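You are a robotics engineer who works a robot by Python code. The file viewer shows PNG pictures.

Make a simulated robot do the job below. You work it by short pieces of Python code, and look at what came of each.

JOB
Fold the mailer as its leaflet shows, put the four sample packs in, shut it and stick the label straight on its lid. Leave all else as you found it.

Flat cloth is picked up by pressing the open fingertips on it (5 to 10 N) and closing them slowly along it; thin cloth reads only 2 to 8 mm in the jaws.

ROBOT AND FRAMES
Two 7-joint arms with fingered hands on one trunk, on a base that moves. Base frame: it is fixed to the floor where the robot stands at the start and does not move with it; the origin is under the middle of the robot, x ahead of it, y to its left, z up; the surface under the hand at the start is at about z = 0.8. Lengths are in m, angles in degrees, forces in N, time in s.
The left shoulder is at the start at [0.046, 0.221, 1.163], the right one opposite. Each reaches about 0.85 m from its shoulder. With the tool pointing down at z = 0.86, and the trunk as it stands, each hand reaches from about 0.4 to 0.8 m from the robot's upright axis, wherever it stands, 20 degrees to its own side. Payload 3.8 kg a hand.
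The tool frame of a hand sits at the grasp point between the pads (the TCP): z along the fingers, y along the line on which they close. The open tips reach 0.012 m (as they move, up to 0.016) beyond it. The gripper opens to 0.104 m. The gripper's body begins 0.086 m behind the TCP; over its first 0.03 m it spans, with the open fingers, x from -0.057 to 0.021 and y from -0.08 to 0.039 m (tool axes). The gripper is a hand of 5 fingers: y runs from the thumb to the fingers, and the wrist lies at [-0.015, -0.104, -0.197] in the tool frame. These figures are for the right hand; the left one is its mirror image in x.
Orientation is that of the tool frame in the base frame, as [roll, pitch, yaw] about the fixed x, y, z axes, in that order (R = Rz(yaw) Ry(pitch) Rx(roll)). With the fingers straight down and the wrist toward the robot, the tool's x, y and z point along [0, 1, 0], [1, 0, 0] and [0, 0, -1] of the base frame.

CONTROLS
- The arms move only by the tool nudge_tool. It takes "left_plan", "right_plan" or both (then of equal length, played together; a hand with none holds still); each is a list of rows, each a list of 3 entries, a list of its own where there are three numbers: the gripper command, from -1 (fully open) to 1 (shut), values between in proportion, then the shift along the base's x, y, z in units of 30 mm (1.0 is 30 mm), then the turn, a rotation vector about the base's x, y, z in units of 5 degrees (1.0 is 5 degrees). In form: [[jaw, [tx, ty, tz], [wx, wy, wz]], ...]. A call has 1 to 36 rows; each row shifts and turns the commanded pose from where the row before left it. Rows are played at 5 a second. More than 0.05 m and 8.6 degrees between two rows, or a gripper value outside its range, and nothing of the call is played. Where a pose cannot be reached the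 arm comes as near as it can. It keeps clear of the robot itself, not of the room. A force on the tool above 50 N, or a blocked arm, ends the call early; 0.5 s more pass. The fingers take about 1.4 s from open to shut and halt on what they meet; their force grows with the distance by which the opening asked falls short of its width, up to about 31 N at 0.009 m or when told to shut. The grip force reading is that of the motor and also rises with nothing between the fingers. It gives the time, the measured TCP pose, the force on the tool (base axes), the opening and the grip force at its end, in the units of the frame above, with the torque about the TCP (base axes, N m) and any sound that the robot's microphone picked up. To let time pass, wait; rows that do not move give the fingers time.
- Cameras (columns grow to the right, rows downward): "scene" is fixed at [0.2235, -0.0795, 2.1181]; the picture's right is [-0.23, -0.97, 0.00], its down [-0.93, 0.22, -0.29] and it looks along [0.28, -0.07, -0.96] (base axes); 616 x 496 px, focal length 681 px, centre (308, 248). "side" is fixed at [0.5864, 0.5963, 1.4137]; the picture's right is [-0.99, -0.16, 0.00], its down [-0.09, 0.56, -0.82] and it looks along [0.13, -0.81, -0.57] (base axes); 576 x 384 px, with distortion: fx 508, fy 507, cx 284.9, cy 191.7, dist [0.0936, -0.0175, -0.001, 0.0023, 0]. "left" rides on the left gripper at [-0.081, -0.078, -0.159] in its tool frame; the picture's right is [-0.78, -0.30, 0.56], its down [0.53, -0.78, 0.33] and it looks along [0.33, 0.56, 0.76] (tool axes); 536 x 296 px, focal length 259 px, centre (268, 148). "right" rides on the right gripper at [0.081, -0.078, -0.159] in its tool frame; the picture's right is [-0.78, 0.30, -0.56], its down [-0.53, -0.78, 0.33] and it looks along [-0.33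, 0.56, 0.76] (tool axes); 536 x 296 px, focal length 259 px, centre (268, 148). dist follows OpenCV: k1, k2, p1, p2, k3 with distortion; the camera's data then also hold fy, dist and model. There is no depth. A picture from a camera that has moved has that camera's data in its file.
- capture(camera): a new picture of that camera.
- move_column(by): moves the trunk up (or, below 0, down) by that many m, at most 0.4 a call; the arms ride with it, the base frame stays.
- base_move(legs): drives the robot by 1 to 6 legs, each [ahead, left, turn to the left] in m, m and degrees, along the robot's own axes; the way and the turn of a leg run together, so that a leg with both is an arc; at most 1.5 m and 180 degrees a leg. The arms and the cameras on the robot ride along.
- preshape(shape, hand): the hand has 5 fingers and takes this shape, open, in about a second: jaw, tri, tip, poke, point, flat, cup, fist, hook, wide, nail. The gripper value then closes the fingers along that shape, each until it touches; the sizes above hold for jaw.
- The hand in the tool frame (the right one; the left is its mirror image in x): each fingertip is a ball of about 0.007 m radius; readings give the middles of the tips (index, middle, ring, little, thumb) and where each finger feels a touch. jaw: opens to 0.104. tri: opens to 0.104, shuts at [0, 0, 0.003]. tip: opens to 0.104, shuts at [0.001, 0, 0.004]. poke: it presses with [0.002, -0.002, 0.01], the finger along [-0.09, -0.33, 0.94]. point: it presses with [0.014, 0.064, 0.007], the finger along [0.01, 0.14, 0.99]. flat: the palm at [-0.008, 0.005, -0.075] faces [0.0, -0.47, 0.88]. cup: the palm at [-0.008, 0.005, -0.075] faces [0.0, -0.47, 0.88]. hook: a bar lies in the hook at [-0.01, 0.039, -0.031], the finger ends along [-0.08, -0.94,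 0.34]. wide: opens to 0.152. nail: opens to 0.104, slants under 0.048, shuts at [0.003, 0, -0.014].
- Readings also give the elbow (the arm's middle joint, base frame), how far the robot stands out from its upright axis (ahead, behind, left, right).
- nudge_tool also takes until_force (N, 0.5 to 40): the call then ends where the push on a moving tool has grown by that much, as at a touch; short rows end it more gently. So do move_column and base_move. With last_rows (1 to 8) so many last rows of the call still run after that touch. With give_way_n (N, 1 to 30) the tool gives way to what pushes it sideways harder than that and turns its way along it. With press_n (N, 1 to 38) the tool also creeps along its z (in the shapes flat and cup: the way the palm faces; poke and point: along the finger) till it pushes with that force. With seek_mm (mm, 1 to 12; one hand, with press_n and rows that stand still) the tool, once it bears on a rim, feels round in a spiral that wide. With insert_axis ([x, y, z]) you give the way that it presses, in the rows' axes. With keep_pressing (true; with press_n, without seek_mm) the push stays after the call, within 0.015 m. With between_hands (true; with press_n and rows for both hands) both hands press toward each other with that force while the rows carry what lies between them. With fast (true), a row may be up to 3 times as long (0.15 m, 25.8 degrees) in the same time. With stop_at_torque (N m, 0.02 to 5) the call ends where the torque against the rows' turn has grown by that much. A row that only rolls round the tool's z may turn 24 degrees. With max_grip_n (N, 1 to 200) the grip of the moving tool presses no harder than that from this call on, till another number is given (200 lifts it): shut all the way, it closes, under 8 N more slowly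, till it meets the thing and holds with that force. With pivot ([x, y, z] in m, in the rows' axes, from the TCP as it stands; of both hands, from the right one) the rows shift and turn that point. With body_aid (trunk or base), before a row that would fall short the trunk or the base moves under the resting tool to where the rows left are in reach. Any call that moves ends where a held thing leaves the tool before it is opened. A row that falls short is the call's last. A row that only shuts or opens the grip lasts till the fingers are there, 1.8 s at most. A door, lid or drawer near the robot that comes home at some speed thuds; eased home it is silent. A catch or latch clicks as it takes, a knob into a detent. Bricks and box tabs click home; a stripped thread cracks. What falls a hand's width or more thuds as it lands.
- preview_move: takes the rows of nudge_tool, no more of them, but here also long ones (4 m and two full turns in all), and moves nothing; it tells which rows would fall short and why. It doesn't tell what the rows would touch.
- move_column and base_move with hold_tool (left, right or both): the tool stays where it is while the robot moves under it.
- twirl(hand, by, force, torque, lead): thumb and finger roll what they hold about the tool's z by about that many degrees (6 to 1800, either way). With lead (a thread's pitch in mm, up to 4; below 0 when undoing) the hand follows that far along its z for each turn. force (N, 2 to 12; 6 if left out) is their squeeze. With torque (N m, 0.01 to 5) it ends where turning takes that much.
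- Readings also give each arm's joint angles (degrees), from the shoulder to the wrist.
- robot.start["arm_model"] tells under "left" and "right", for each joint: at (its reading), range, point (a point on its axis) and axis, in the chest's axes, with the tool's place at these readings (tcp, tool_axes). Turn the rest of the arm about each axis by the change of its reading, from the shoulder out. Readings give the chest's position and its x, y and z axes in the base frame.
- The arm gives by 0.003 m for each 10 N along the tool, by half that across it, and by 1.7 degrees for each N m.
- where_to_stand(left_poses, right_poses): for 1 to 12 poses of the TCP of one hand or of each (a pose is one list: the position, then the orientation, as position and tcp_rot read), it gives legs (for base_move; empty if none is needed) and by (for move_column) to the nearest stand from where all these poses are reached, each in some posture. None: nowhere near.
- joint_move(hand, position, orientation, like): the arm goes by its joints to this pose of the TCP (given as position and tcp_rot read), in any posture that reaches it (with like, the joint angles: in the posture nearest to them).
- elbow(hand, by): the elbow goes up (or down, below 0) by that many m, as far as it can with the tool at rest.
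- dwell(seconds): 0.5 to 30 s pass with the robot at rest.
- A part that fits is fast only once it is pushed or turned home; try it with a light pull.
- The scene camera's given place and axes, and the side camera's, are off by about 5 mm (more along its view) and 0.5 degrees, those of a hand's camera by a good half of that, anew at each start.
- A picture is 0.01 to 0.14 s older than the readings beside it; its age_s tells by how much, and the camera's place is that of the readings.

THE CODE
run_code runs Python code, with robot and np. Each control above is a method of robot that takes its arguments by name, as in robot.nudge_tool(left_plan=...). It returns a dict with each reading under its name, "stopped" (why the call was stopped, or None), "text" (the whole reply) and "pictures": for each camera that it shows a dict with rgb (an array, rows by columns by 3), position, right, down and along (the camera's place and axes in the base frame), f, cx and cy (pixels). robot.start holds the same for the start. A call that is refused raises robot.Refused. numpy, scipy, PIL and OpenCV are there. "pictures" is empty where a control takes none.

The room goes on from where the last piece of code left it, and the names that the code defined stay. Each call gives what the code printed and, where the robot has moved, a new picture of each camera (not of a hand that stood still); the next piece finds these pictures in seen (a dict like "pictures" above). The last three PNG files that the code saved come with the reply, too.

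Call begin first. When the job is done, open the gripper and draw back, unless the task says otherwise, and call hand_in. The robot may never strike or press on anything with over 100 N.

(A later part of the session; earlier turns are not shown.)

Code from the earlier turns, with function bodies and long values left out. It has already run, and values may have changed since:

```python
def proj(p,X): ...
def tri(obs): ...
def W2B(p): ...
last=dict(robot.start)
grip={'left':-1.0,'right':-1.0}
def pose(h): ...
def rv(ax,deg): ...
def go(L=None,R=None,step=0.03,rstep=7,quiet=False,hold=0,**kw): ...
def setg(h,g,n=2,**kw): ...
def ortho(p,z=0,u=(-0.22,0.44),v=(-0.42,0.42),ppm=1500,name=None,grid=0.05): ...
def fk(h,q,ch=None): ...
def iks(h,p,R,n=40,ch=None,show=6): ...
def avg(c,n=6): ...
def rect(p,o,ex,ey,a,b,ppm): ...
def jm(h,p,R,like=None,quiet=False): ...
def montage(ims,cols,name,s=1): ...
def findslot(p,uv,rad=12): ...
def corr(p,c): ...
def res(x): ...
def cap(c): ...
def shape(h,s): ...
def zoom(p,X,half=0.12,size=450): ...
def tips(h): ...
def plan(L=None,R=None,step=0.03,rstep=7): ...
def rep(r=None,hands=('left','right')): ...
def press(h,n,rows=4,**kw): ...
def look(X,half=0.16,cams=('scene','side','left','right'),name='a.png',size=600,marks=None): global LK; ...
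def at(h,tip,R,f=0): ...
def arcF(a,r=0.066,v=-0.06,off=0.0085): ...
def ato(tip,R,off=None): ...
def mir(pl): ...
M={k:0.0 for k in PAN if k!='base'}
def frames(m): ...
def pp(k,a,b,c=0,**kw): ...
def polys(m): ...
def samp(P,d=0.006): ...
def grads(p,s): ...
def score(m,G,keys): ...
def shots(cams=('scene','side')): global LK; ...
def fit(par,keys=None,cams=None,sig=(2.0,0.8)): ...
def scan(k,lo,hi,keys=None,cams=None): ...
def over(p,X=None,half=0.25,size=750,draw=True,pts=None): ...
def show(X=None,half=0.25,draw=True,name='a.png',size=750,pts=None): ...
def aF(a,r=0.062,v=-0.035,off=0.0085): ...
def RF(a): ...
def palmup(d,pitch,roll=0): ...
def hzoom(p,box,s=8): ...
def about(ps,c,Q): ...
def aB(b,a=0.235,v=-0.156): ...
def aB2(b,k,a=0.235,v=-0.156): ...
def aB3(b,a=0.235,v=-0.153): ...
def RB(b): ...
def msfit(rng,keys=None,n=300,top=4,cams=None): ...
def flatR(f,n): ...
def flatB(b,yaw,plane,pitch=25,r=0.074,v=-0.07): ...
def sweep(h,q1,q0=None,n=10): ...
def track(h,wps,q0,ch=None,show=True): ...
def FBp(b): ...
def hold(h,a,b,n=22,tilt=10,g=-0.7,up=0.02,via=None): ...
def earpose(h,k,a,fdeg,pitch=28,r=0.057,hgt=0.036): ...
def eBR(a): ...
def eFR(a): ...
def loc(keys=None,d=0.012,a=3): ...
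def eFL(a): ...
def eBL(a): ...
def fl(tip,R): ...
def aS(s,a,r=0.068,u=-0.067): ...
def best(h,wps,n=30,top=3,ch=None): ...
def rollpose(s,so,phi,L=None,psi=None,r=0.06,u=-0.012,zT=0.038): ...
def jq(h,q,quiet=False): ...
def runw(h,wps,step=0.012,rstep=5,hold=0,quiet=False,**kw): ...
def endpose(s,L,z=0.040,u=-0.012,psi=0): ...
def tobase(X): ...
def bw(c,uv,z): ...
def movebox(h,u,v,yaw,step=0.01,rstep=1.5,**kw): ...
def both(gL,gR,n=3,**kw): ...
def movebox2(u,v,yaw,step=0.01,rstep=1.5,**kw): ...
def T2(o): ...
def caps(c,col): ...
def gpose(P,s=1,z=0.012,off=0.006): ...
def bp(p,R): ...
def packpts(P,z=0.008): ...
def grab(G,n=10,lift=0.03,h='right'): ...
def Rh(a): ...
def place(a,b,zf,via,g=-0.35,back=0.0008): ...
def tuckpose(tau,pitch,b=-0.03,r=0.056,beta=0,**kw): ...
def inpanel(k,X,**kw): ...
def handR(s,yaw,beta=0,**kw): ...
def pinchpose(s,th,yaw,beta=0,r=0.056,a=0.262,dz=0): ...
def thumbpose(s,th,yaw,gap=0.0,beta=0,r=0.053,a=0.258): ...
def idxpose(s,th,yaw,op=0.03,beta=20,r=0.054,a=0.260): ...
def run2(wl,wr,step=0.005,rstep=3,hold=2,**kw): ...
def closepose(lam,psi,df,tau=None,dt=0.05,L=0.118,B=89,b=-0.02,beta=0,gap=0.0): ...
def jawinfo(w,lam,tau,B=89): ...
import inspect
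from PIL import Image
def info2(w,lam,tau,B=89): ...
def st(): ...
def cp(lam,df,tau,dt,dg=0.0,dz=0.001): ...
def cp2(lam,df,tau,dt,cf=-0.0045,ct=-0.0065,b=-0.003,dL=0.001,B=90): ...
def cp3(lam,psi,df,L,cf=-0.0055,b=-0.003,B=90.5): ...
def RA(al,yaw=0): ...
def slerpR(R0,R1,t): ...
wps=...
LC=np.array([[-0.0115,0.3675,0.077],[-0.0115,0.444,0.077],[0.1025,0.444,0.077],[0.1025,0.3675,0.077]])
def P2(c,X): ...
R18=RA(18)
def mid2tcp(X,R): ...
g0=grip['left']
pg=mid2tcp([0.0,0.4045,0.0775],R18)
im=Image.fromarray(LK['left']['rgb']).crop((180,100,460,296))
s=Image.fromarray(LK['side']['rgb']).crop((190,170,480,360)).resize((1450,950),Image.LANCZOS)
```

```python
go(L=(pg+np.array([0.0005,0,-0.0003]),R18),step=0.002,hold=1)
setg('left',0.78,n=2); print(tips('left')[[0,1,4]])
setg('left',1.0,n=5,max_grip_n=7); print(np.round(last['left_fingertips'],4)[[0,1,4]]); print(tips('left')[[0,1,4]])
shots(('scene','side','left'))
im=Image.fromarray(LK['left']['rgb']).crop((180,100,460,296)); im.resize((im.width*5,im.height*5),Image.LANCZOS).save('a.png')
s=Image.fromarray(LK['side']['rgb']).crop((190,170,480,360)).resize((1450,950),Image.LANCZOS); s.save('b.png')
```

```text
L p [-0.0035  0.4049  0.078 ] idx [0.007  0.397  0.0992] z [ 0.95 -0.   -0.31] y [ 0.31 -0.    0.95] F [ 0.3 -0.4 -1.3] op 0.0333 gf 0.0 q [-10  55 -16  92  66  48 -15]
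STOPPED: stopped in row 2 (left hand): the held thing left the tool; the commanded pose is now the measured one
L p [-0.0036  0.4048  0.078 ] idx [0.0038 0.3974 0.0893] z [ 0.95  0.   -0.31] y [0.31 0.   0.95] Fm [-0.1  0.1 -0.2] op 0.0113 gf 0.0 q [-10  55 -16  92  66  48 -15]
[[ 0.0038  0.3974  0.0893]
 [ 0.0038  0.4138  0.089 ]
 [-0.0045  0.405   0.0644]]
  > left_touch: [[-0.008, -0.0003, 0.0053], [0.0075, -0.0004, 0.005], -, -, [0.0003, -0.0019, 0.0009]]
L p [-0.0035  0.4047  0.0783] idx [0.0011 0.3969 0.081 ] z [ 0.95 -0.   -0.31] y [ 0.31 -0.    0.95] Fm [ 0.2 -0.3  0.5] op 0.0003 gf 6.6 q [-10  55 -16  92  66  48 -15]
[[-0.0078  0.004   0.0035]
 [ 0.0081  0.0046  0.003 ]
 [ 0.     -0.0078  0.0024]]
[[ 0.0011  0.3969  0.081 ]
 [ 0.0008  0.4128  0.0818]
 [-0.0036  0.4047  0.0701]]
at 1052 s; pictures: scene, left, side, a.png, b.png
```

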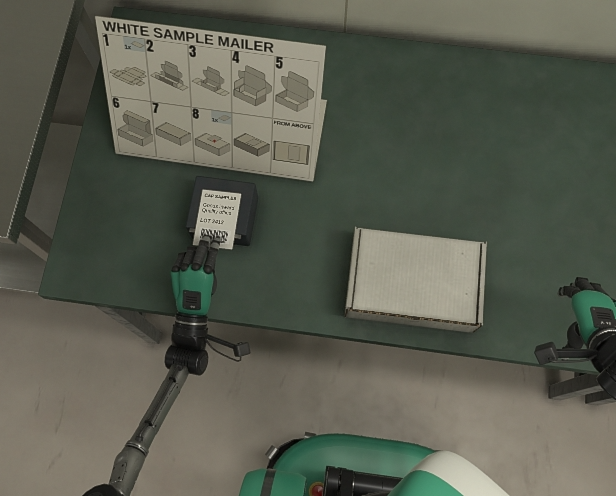

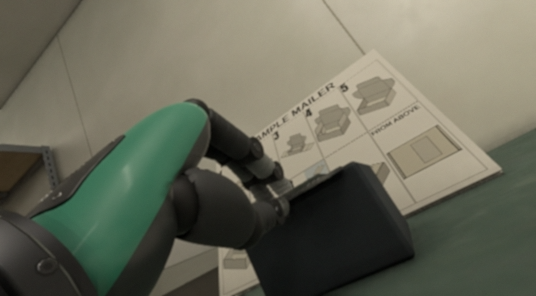

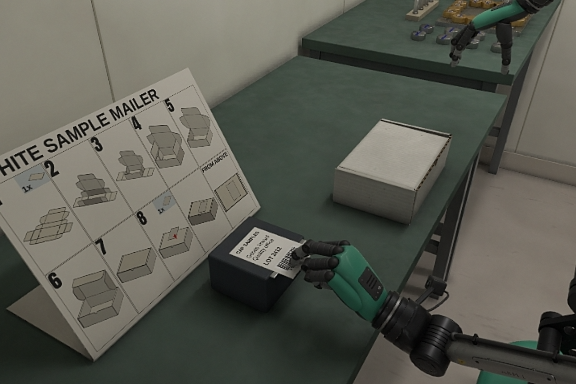

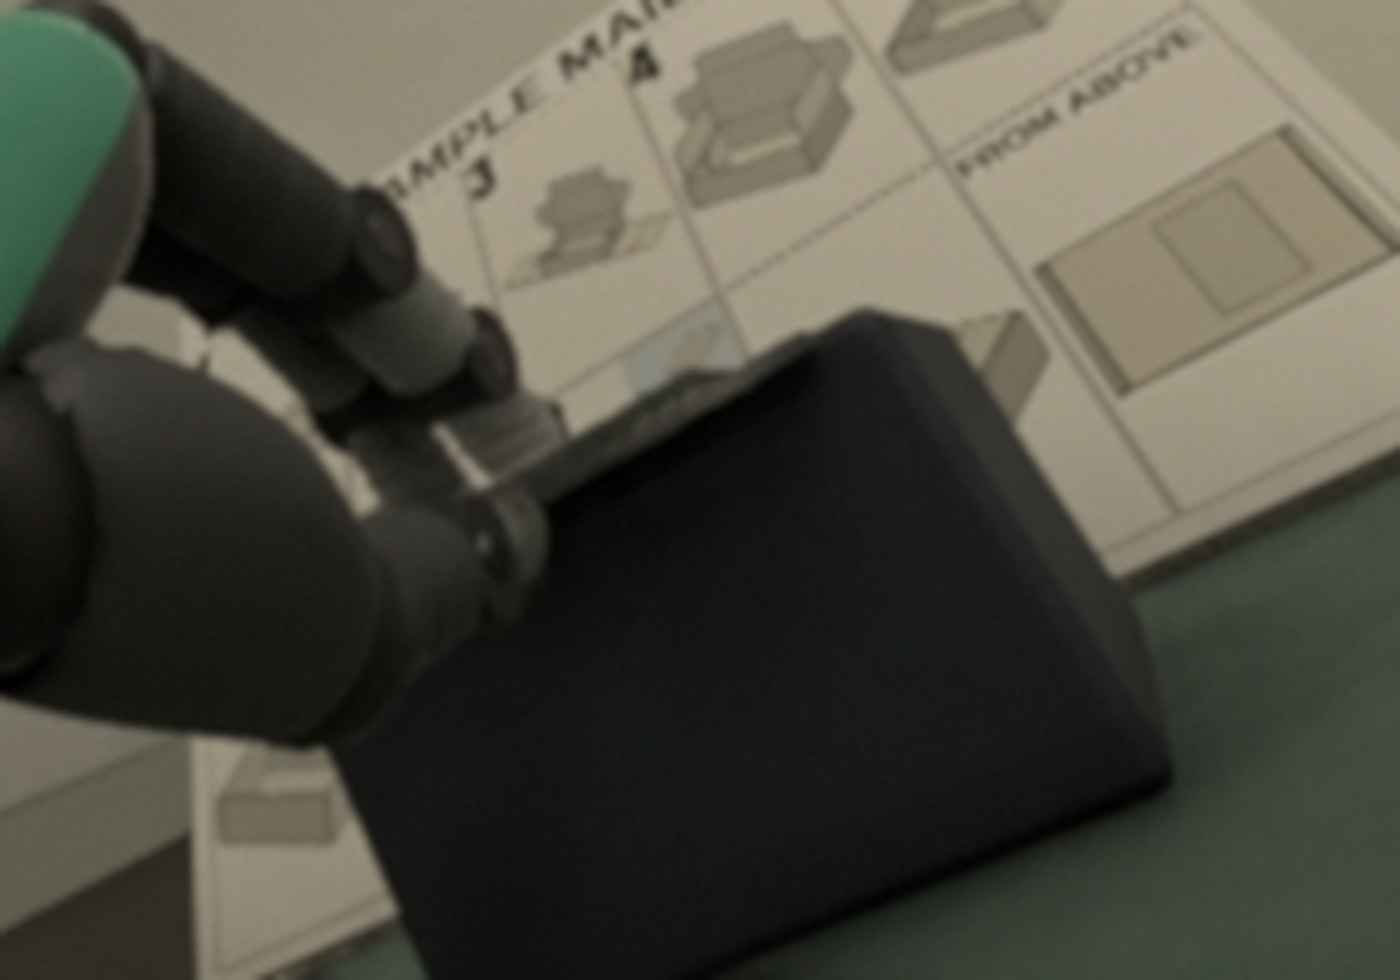

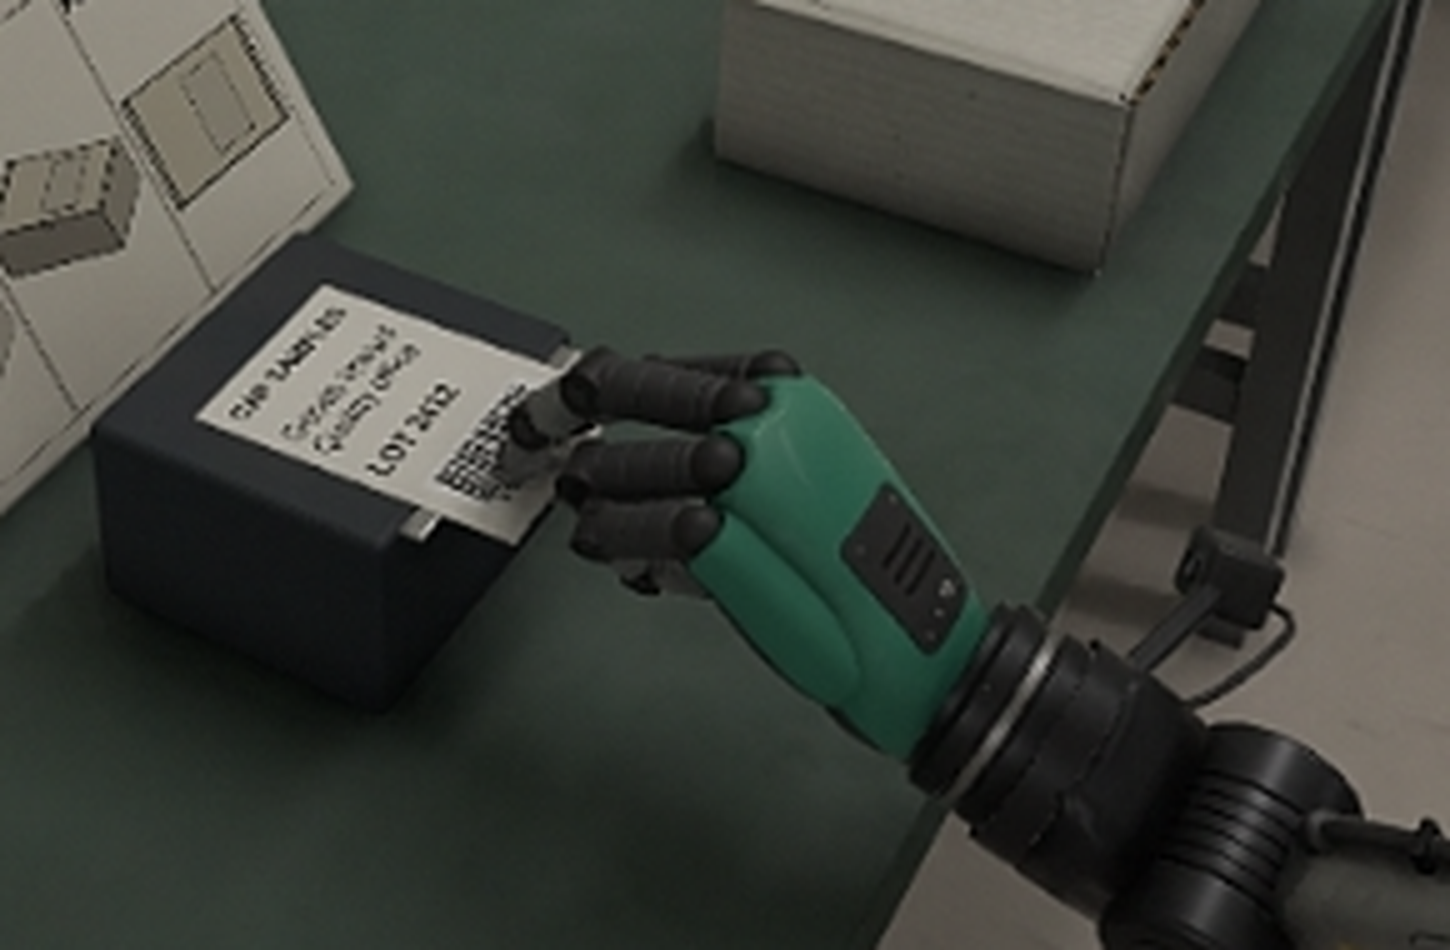

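```python
p,R=pose('left')
go(L=(p+np.array([0.001,0,0.02]),R18),step=0.003,hold=3,until_force=5)
print(np.round(last['left_fingertips'],4)[[0,1,4]])
shots(('scene','side','left'))
im=Image.fromarray(LK['left']['rgb']).crop((180,100,460,296)); im.resize((im.width*5,im.height*5),Image.LANCZOS).save('a.png')
s=Image.fromarray(LK['side']['rgb']).crop((190,170,480,360)).resize((1450,950),Image.LANCZOS); s.save('b.png')
```

```text
> left_touch: [[-0.0083, -0.0009, 0.0041], [0.0082, -0.0007, 0.0048], -, -, [-0.0002, -0.0015, 0.002]]
L p [-0.0026  0.4038  0.0982] idx [0.002  0.396  0.1009] z [ 0.95 -0.   -0.31] y [ 0.31 -0.    0.95] Fm [ 0.1 -0.1  0. ] op 0.0003 gf 7.0 q [-12  56 -13  96  68  46 -17]
[[-0.0078  0.004   0.0035]
 [ 0.0086  0.0045  0.0034]
 [-0.0003 -0.0068  0.0025]]
at 1054 s; pictures: scene, left, side, a.png, b.png
```

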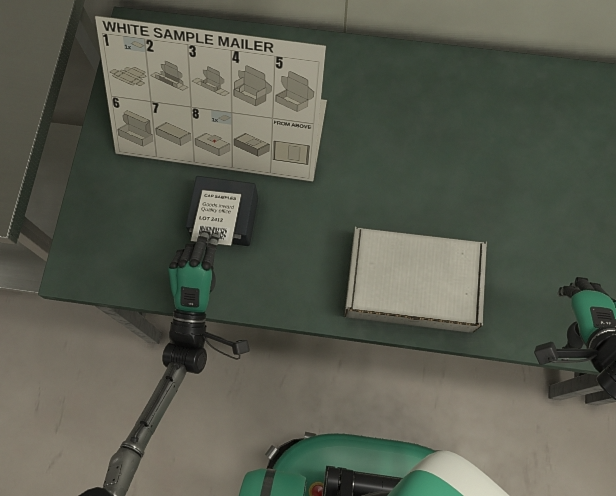

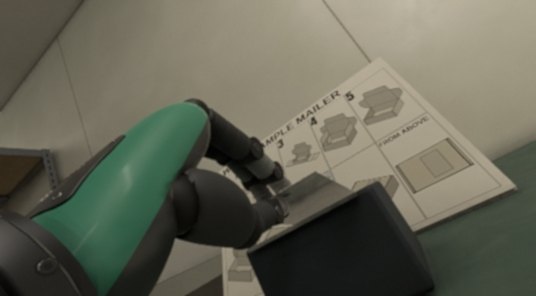

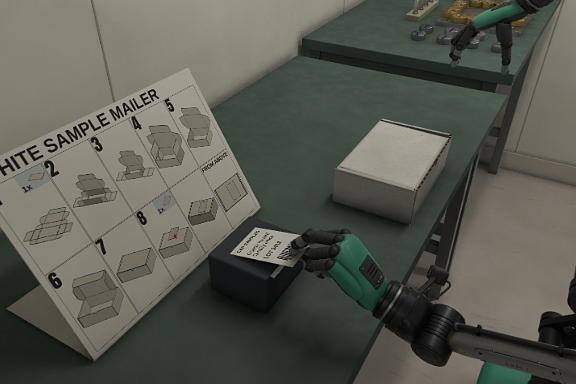

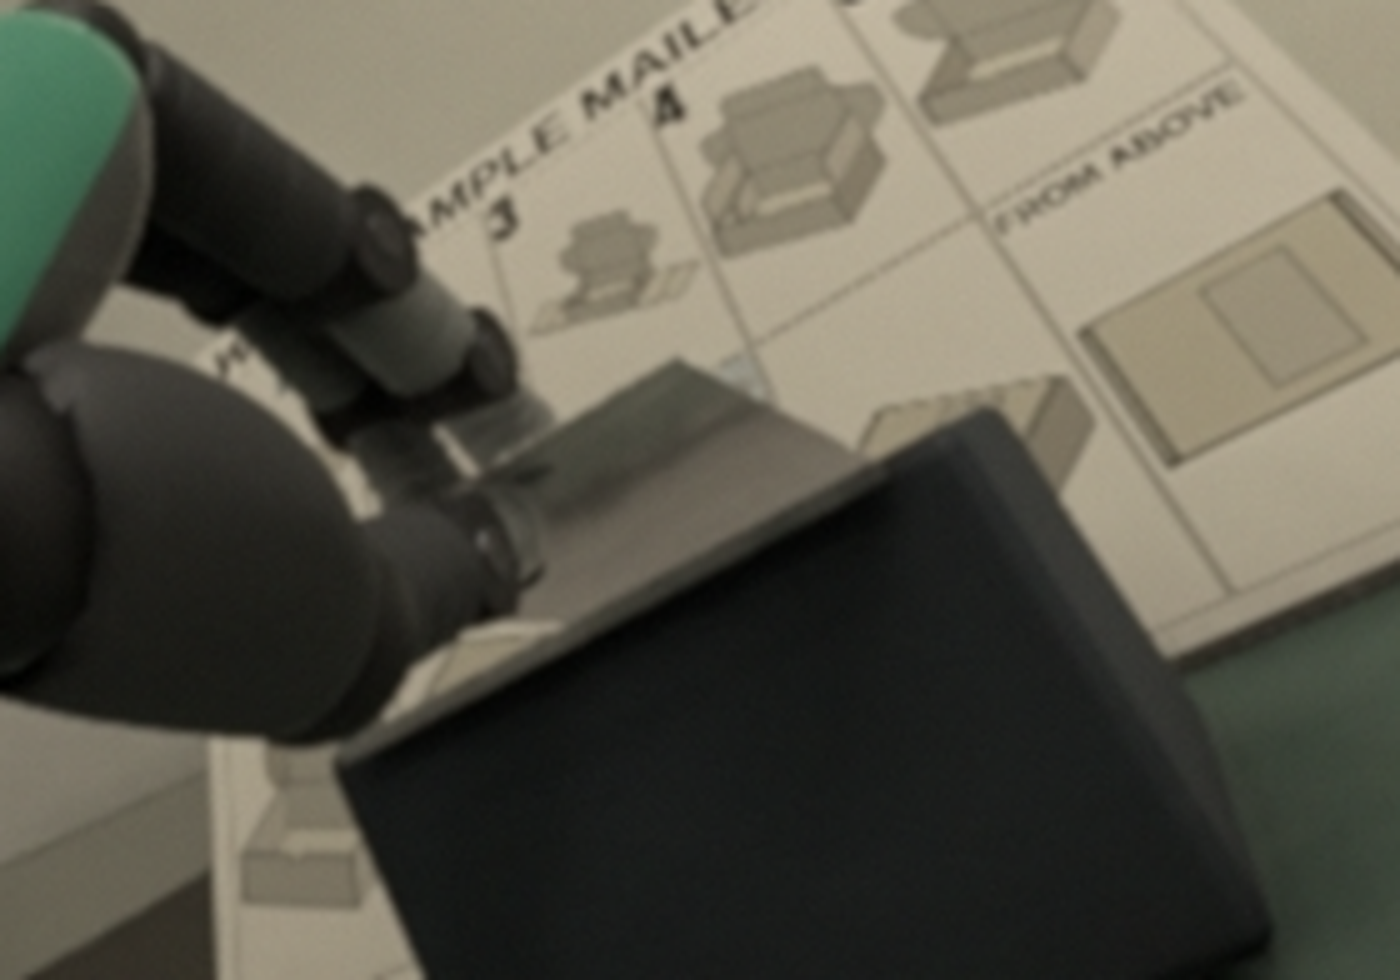

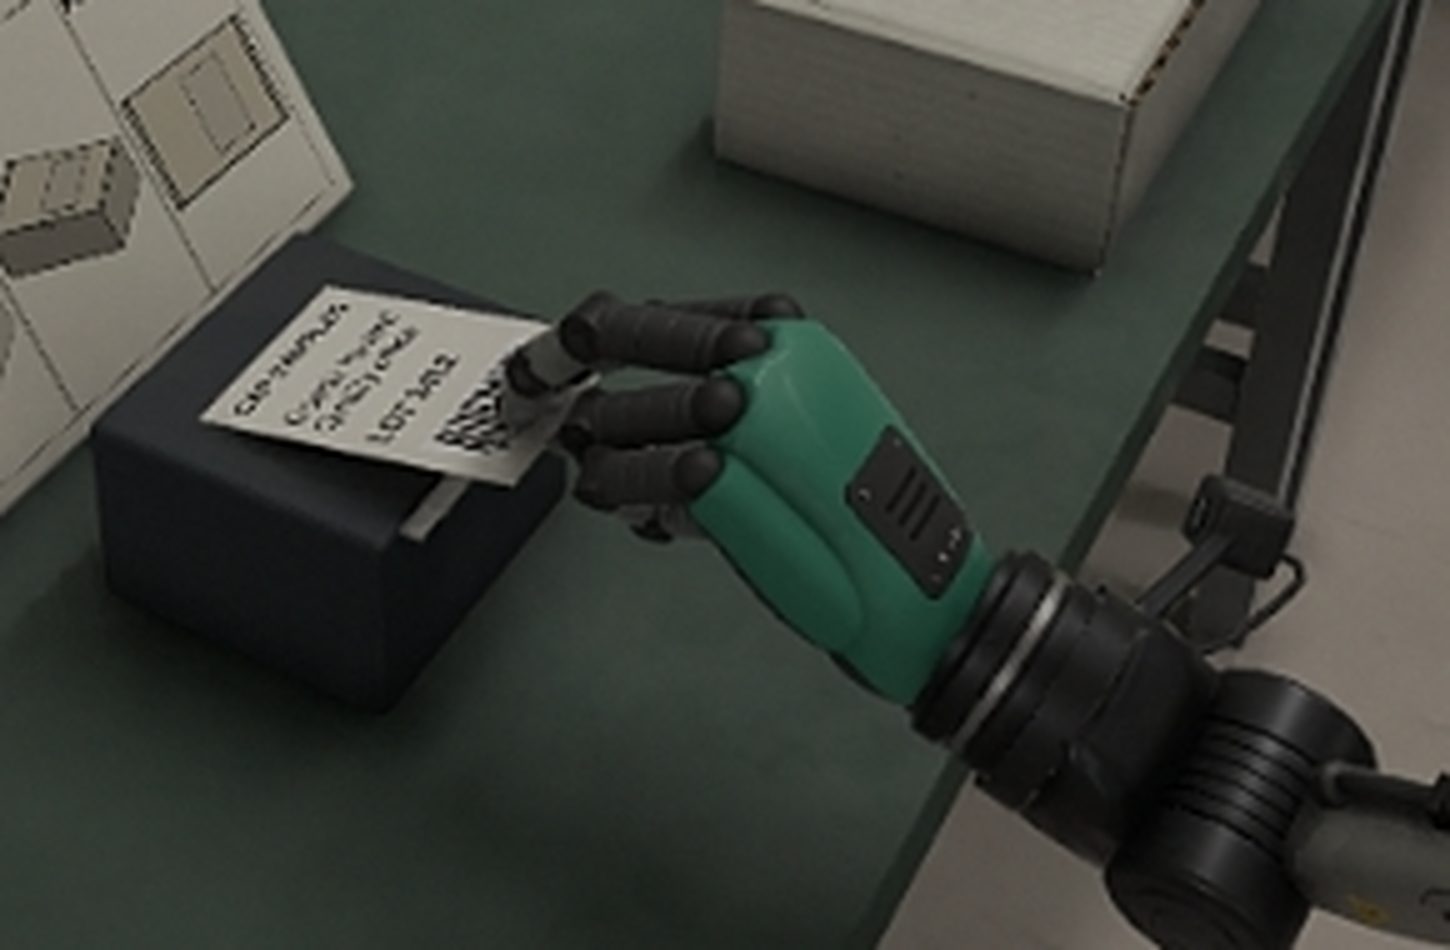

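```python
p,R=pose('left')
go(L=(p+np.array([0.003,0,0.03]),R18),step=0.004,until_force=5,quiet=True)
go(L=(p+np.array([-0.01,0,0.06]),R18),step=0.006,hold=3)
print(np.round(last['left_fingertips'],4)[[0,1,4]])
shots(('scene','side','left'))
im=Image.fromarray(LK['left']['rgb']).crop((180,100,460,296)); im.resize((im.width*5,im.height*5),Image.LANCZOS).save('a.png')
s=Image.fromarray(LK['side']['rgb']).crop((190,150,480,340)).resize((1450,950),Image.LANCZOS); s.save('b.png')
s=Image.fromarray(LK['scene']['rgb']).crop((150,160,290,300)).resize((980,980),Image.LANCZOS); s.save('c.png')
```

```text
> left_touch: [[-0.0092, -0.0011, 0.0031], [0.0082, -0.0005, 0.0028], -, -, [0.0001, -0.0007, 0.0028]]
L p [-0.0119  0.4037  0.16  ] idx [-0.0065  0.3943  0.1635] z [ 0.95 -0.01 -0.32] y [0.32 0.   0.95] Fm [0.1 0.2 0.1] op 0.0003 gf 7.2 q [-25  61   2 109  79  41 -24]
[[-0.0094  0.005   0.0041]
 [ 0.0076  0.0033  0.0045]
 [ 0.001  -0.0074  0.0022]]
at 1058 s; pictures: scene, left, side, a.png, b.png, c.png
```

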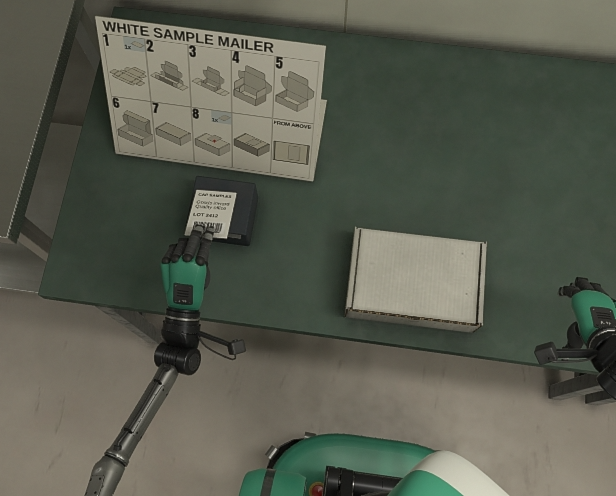

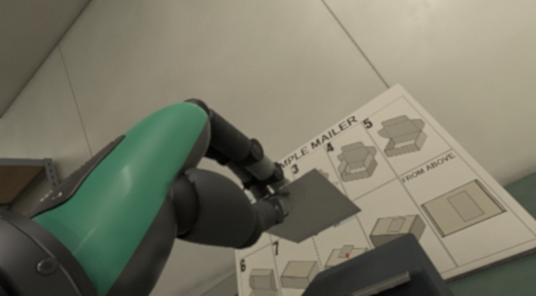

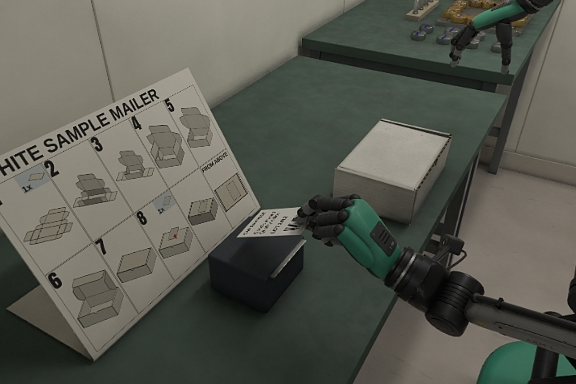

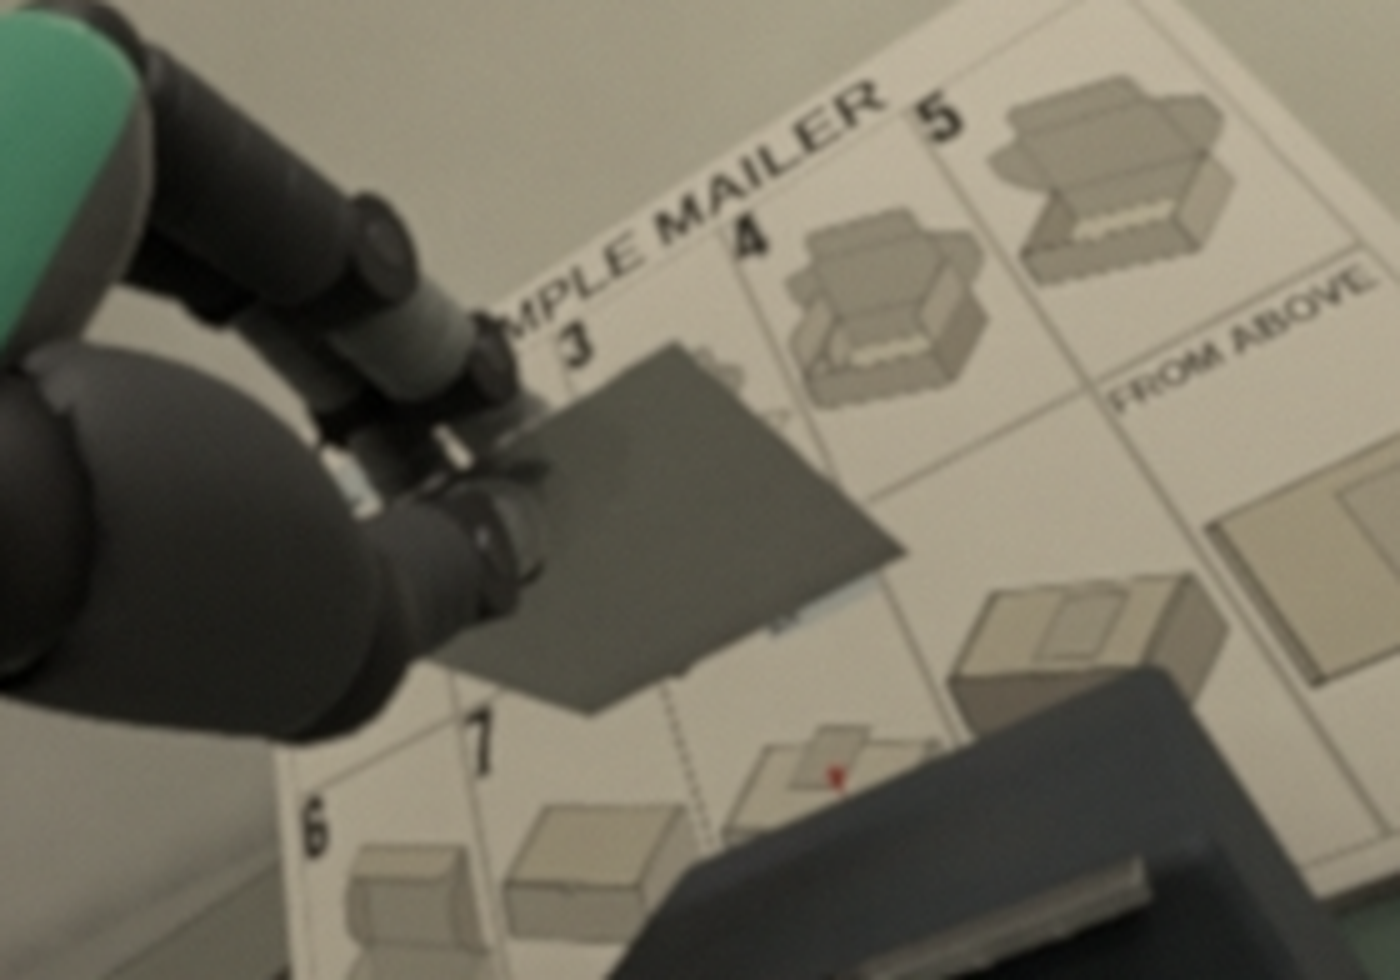

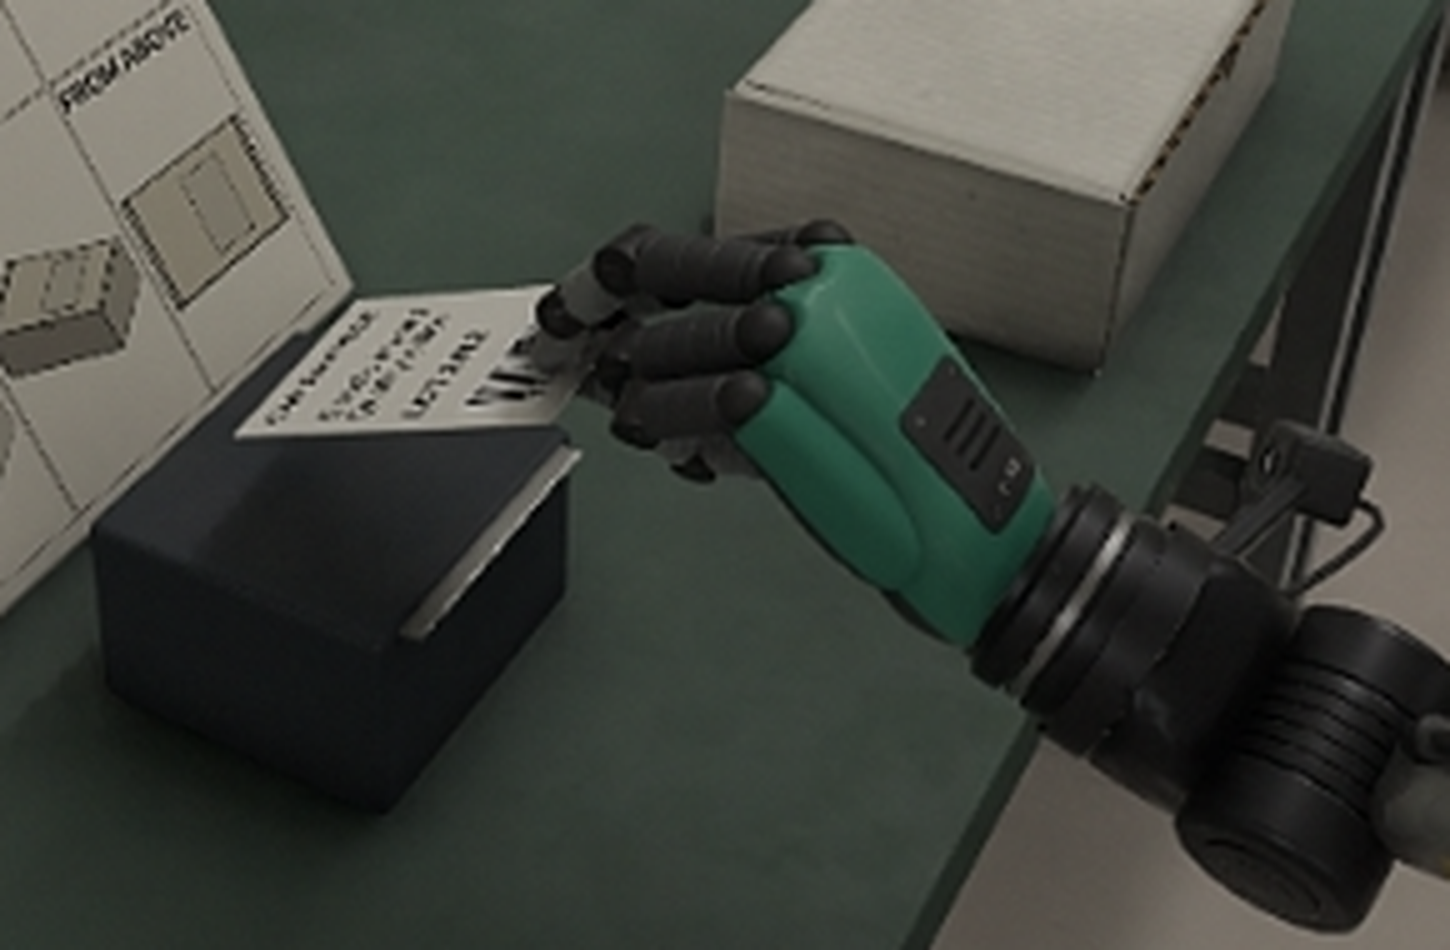

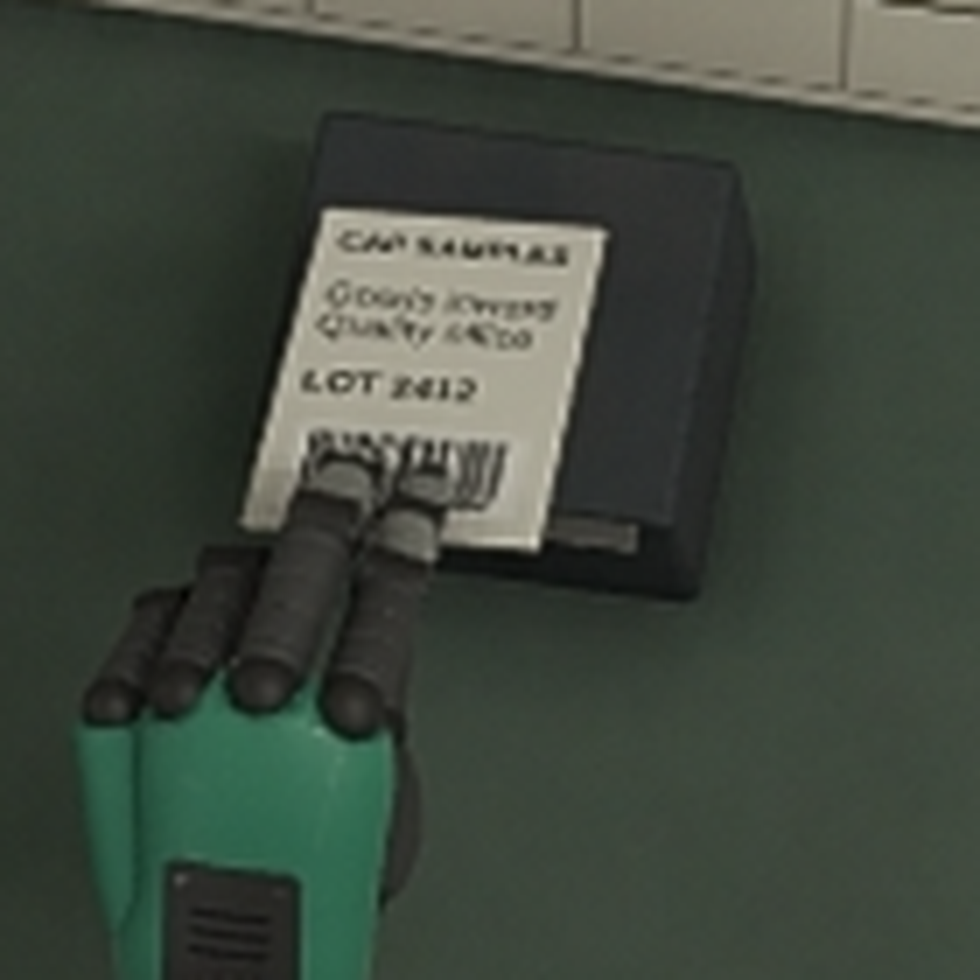

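```python
from scipy.optimize import least_squares
import cv2
LL,LW=0.114,0.0762
def labR(yaw,pit,rol): return rv((0,0,1),yaw)@rv((0,1,0),pit)@rv((1,0,0),rol)
CN={'nr':(-1,-1),'nl':(-1,1),'fl':(1,1),'fr':(1,-1)}
def labc(x,k): return x[:3]+labR(*x[3:6])@np.array([CN[k][0]*LL/2,CN[k][1]*LW/2,0])
def cv_(xy,s,off): return (np.array(xy)+0.5)/s-0.5+np.array(off)
def labfit(obs,x0):
    f=lambda x: np.concatenate([P2(c,labc(x,k))-uv for c,k,uv in obs])
    s=least_squares(f,x0,x_scale=[.001]*3+[1]*3); print(np.round(s.x,4),'res',np.round(s.fun,1)); return s.x
obs=[('left','nr',cv_((675,341),5,(180,100))),('left','fr',cv_((906,551),5,(180,100))),('left','fl',cv_((592,716),5,(180,100))),
('side','fl',cv_((235,437),5,(190,150))),('side','nl',cv_((555,425),5,(190,150))),('side','fr',cv_((355,298),5,(190,150))),
('scene','fl',cv_((324,209),7,(150,160))),('scene','fr',cv_((608,230),7,(150,160))),('scene','nr',cv_((539,551),7,(150,160))),('scene','nl',cv_((241,527),7,(150,160)))]
xl=labfit(obs,np.array([0.03,0.405,0.14,0,25,0]))
p,R=pose('left')
print('in hand',np.round(R.T@(xl[:3]-p),4),np.round(R.T@labR(*xl[3:]),3))
for k in CN: print(k,np.round(labc(xl,k),4),np.round(R.T@(labc(xl,k)-p),4))
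HL=(R.T@(xl[:3]-p),R.T@labR(*xl[3:]))
xl2=labfit(obs[:3],xl)
LEAF2=dict(LK['left'])
im=Image.fromarray(LK['left']['rgb']).crop((400,160,520,260)); im.resize((1440,1200),Image.BICUBIC).save('a.png')
```

```text
[ 0.0343  0.4067  0.1417  3.0094 22.7102 -0.7912] res [-0.3  0.2 -0.2 -0.1 -1.   0.1 -0.1 -0.1 -0.9  0.2  0.4  0.3  1.1  0.4  0.4  0.   0.8 -0.2  1.1  0.3]
in hand [ 0.0033 -0.0028  0.0496] [[ 0.054  0.998  0.034]
 [-0.076 -0.03   0.997]
 [ 0.996 -0.056  0.074]]
nr [-0.016   0.3659  0.1642] [-0.0378  0.0027 -0.005 ]
nl [-0.0204  0.442   0.1632] [ 0.0383  0.0004 -0.0093]
fl [0.0846 0.4475 0.1192] [ 0.0444 -0.0082  0.1042]
fr [0.089  0.3715 0.1202] [-0.0316 -0.0059  0.1085]
[ 0.038   0.4073  0.1417  2.9122 23.2405 -0.9133] res [ 0. -0. -0. -0.  0.  0.]
at 1058 s; pictures: a.png
```

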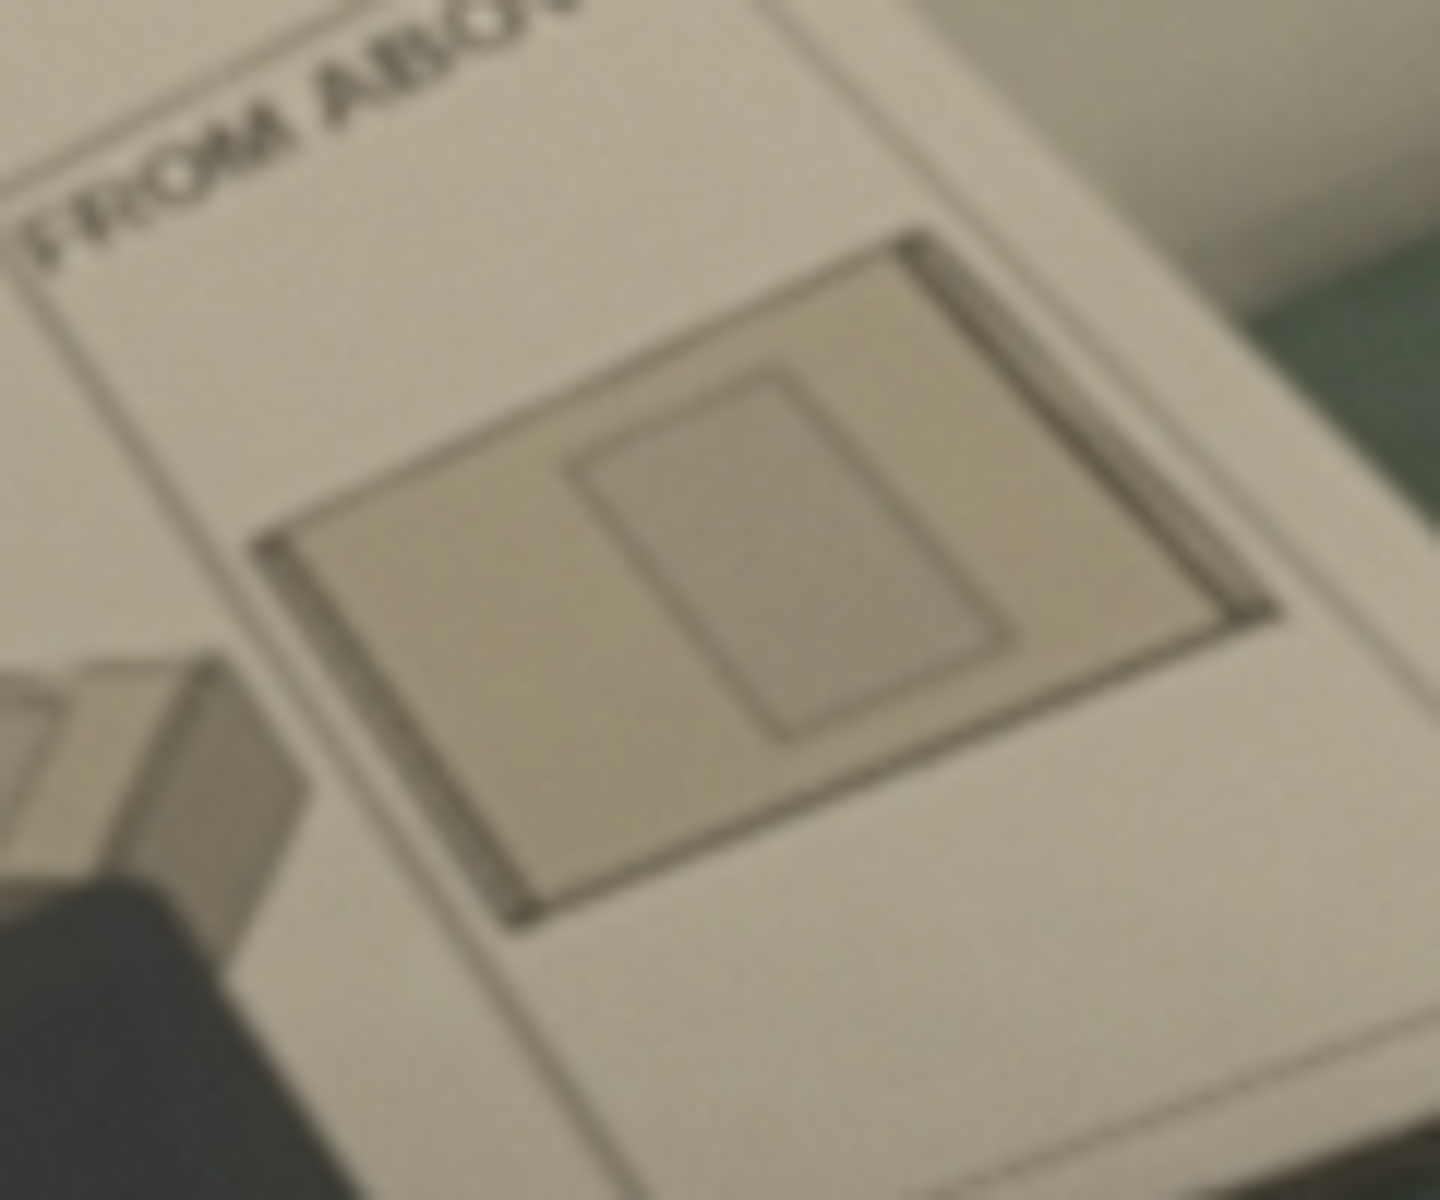

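```python
src=np.float32([[252,545],[922,230],[1277,611],[513,928]]); dst=np.float32([[0.0795,0.1245],[0.0795,-0.1245],[-0.0805,-0.1245],[-0.0805,0.1245]])
Hm=cv2.getPerspectiveTransform(src,dst)
q=cv2.perspectiveTransform(np.float32([[[567,463],[772,367],[1015,638],[785,743]]]),Hm)[0]; print(q,q.mean(0))
shots(('scene','side','right'))
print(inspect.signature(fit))
Mb=dict(M)
for cams in [('scene',),('side',),('right',),('scene','side','right')]:
    M.update(Mb); fit(['u','v','yaw'],keys=['lid','F','SL','SR','B'],cams=cams)
print(pp('lid',0.157,0,0),pp('lid',0.3125,0,0),pp('F',-0.158,0,0))
# direct line fit of the lid's edges in the scene picture
o=ortho(LK['scene'],z=0.079,u=(-0.12,0.10),v=(-0.14,0.17),ppm=4500,name='a.png',grid=0.05)
```

```text
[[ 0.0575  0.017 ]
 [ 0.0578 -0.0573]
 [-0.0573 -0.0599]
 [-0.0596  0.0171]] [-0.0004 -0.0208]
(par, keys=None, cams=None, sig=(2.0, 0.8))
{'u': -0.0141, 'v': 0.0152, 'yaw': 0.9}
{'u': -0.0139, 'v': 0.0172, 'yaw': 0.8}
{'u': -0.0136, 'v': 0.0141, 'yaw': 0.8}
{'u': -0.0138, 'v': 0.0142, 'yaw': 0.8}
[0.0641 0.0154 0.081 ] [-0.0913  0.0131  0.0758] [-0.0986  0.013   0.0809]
at 1058 s; pictures: a.png
```

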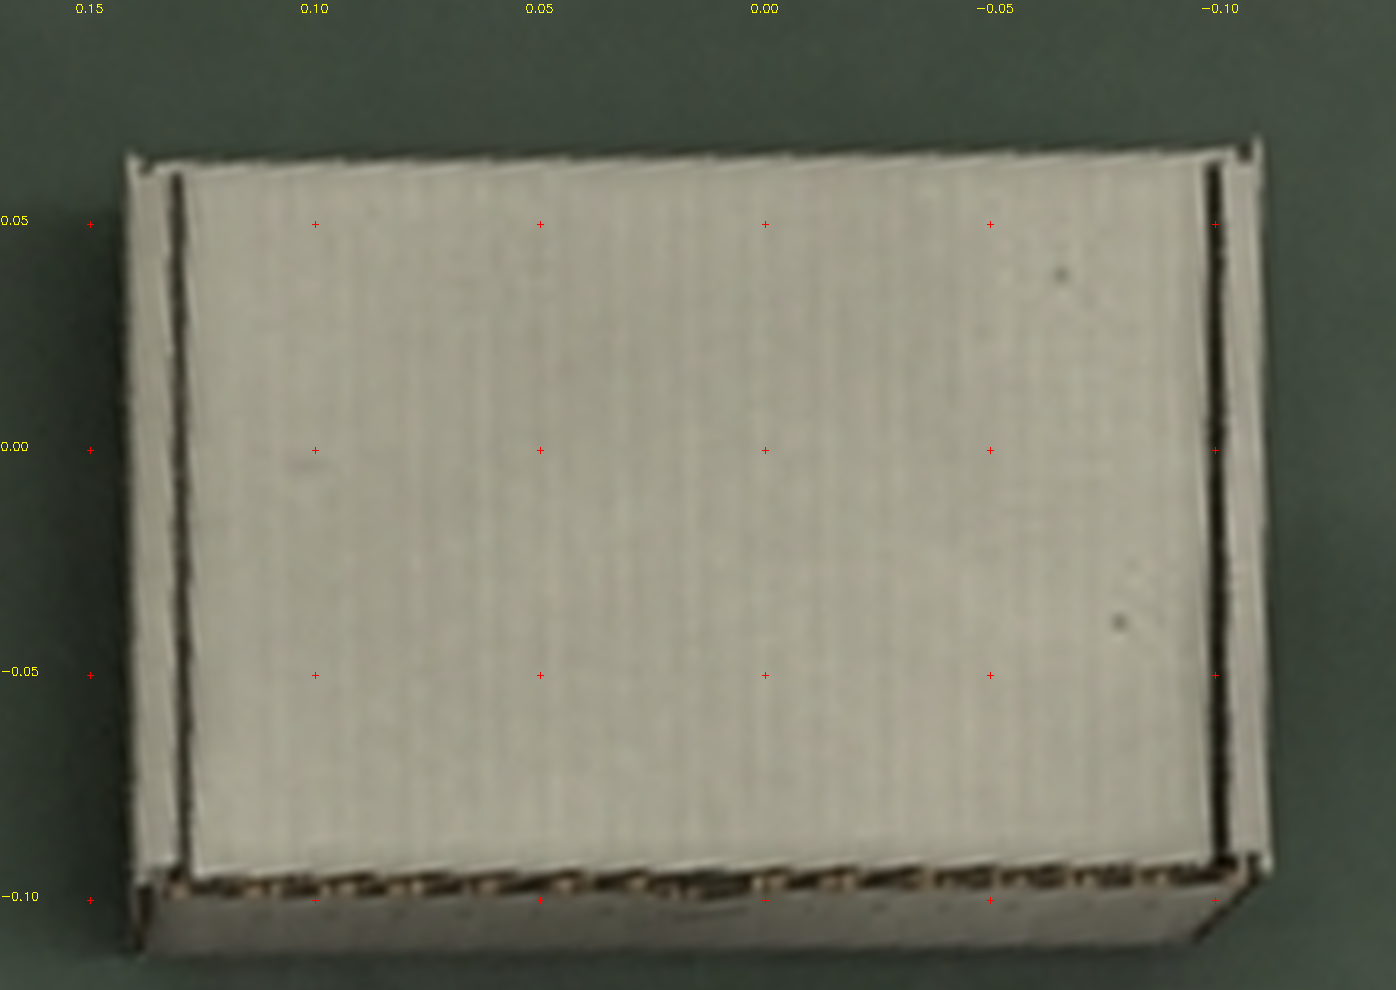

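```python
M['v']=0.0150; M['yaw']=0.85; M['u']=-0.0139
YT=0.85
FE=np.array([-0.0143,0.015,0.081])+rv((0,0,1),YT)@np.array([LL/2,-0.0205,0])
print('far edge',FE)
def handfor(fe,pit,yaw=YT,rol=0,HLx=None):
    h=HL if HLx is None else HLx
    Rl=labR(yaw,pit,rol); c=fe-Rl@np.array([LL/2,0,0])
    R=Rl@h[1].T; return c-R@h[0],R
p1,R1=handfor(FE+np.array([0,0,0.035]),22)
print(p1,R1)
p,R=pose('left')
wl=[(np.array([-0.03,0.33,0.168]),R,1.0),(np.array([-0.05,0.15,0.168]),R1,1.0),(p1+np.array([0,0,0.005]),R1,1.0)]
track('left',wl,last['left_joint angles'])
runw('left',wl,step=0.015,rstep=3,hold=3)
print(np.round(last['left_fingertips'],4)[[0,1,4]])
shots(('scene','side','left'))
im=Image.fromarray(LK['left']['rgb']).crop((180,100,460,296)); im.resize((im.width*5,im.height*5),Image.LANCZOS).save('a.png')
s=Image.fromarray(LK['side']['rgb']).crop((320,80,540,240)).resize((1320,960),Image.LANCZOS); s.save('b.png')
s=Image.fromarray(LK['scene']['rgb']).crop((335,210,505,350)).resize((1190,980),Image.LANCZOS); s.save('c.png')
```

```text
far edge [ 0.043  -0.0047  0.081 ]
[-0.0563 -0.0067  0.1551] [[ 0.0481  0.3037  0.9515]
 [ 0.9988 -0.0258 -0.0422]
 [ 0.0117  0.9524 -0.3046]]
[-25  54  -1 120  83  38 -40] err 0.0000 el [-0.55  0.46  0.22]
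[-12  32 -25 126  83  36 -71] err 0.0000 el [-0.54  0.37  0.13]
[ -3   9 -44 114  74  41 -85] err 0.0000 el [-0.51  0.25  0.09]
worst margin 17.4
  > left_touch: [[-0.0086, -0.0007, 0.0042], [0.0091, -0.0006, 0.0041], -, -, [-0.0006, -0.0015, 0.0027]]
L p [-0.0555 -0.0093  0.16  ] idx [-0.0511 -0.0182  0.163 ] z [ 0.95 -0.04 -0.3 ] y [ 0.3  -0.03  0.95] Fm [-0.1  0.2 -0.6] op 0.0003 gf 7.0 q [  0  11 -47 113  76  44 -86]
[[-0.0086  0.0044  0.0036]
 [ 0.0085  0.0053  0.004 ]
 [-0.0009 -0.0068  0.0033]]
at 1065 s; pictures: scene, left, side, a.png, b.png, c.png
```

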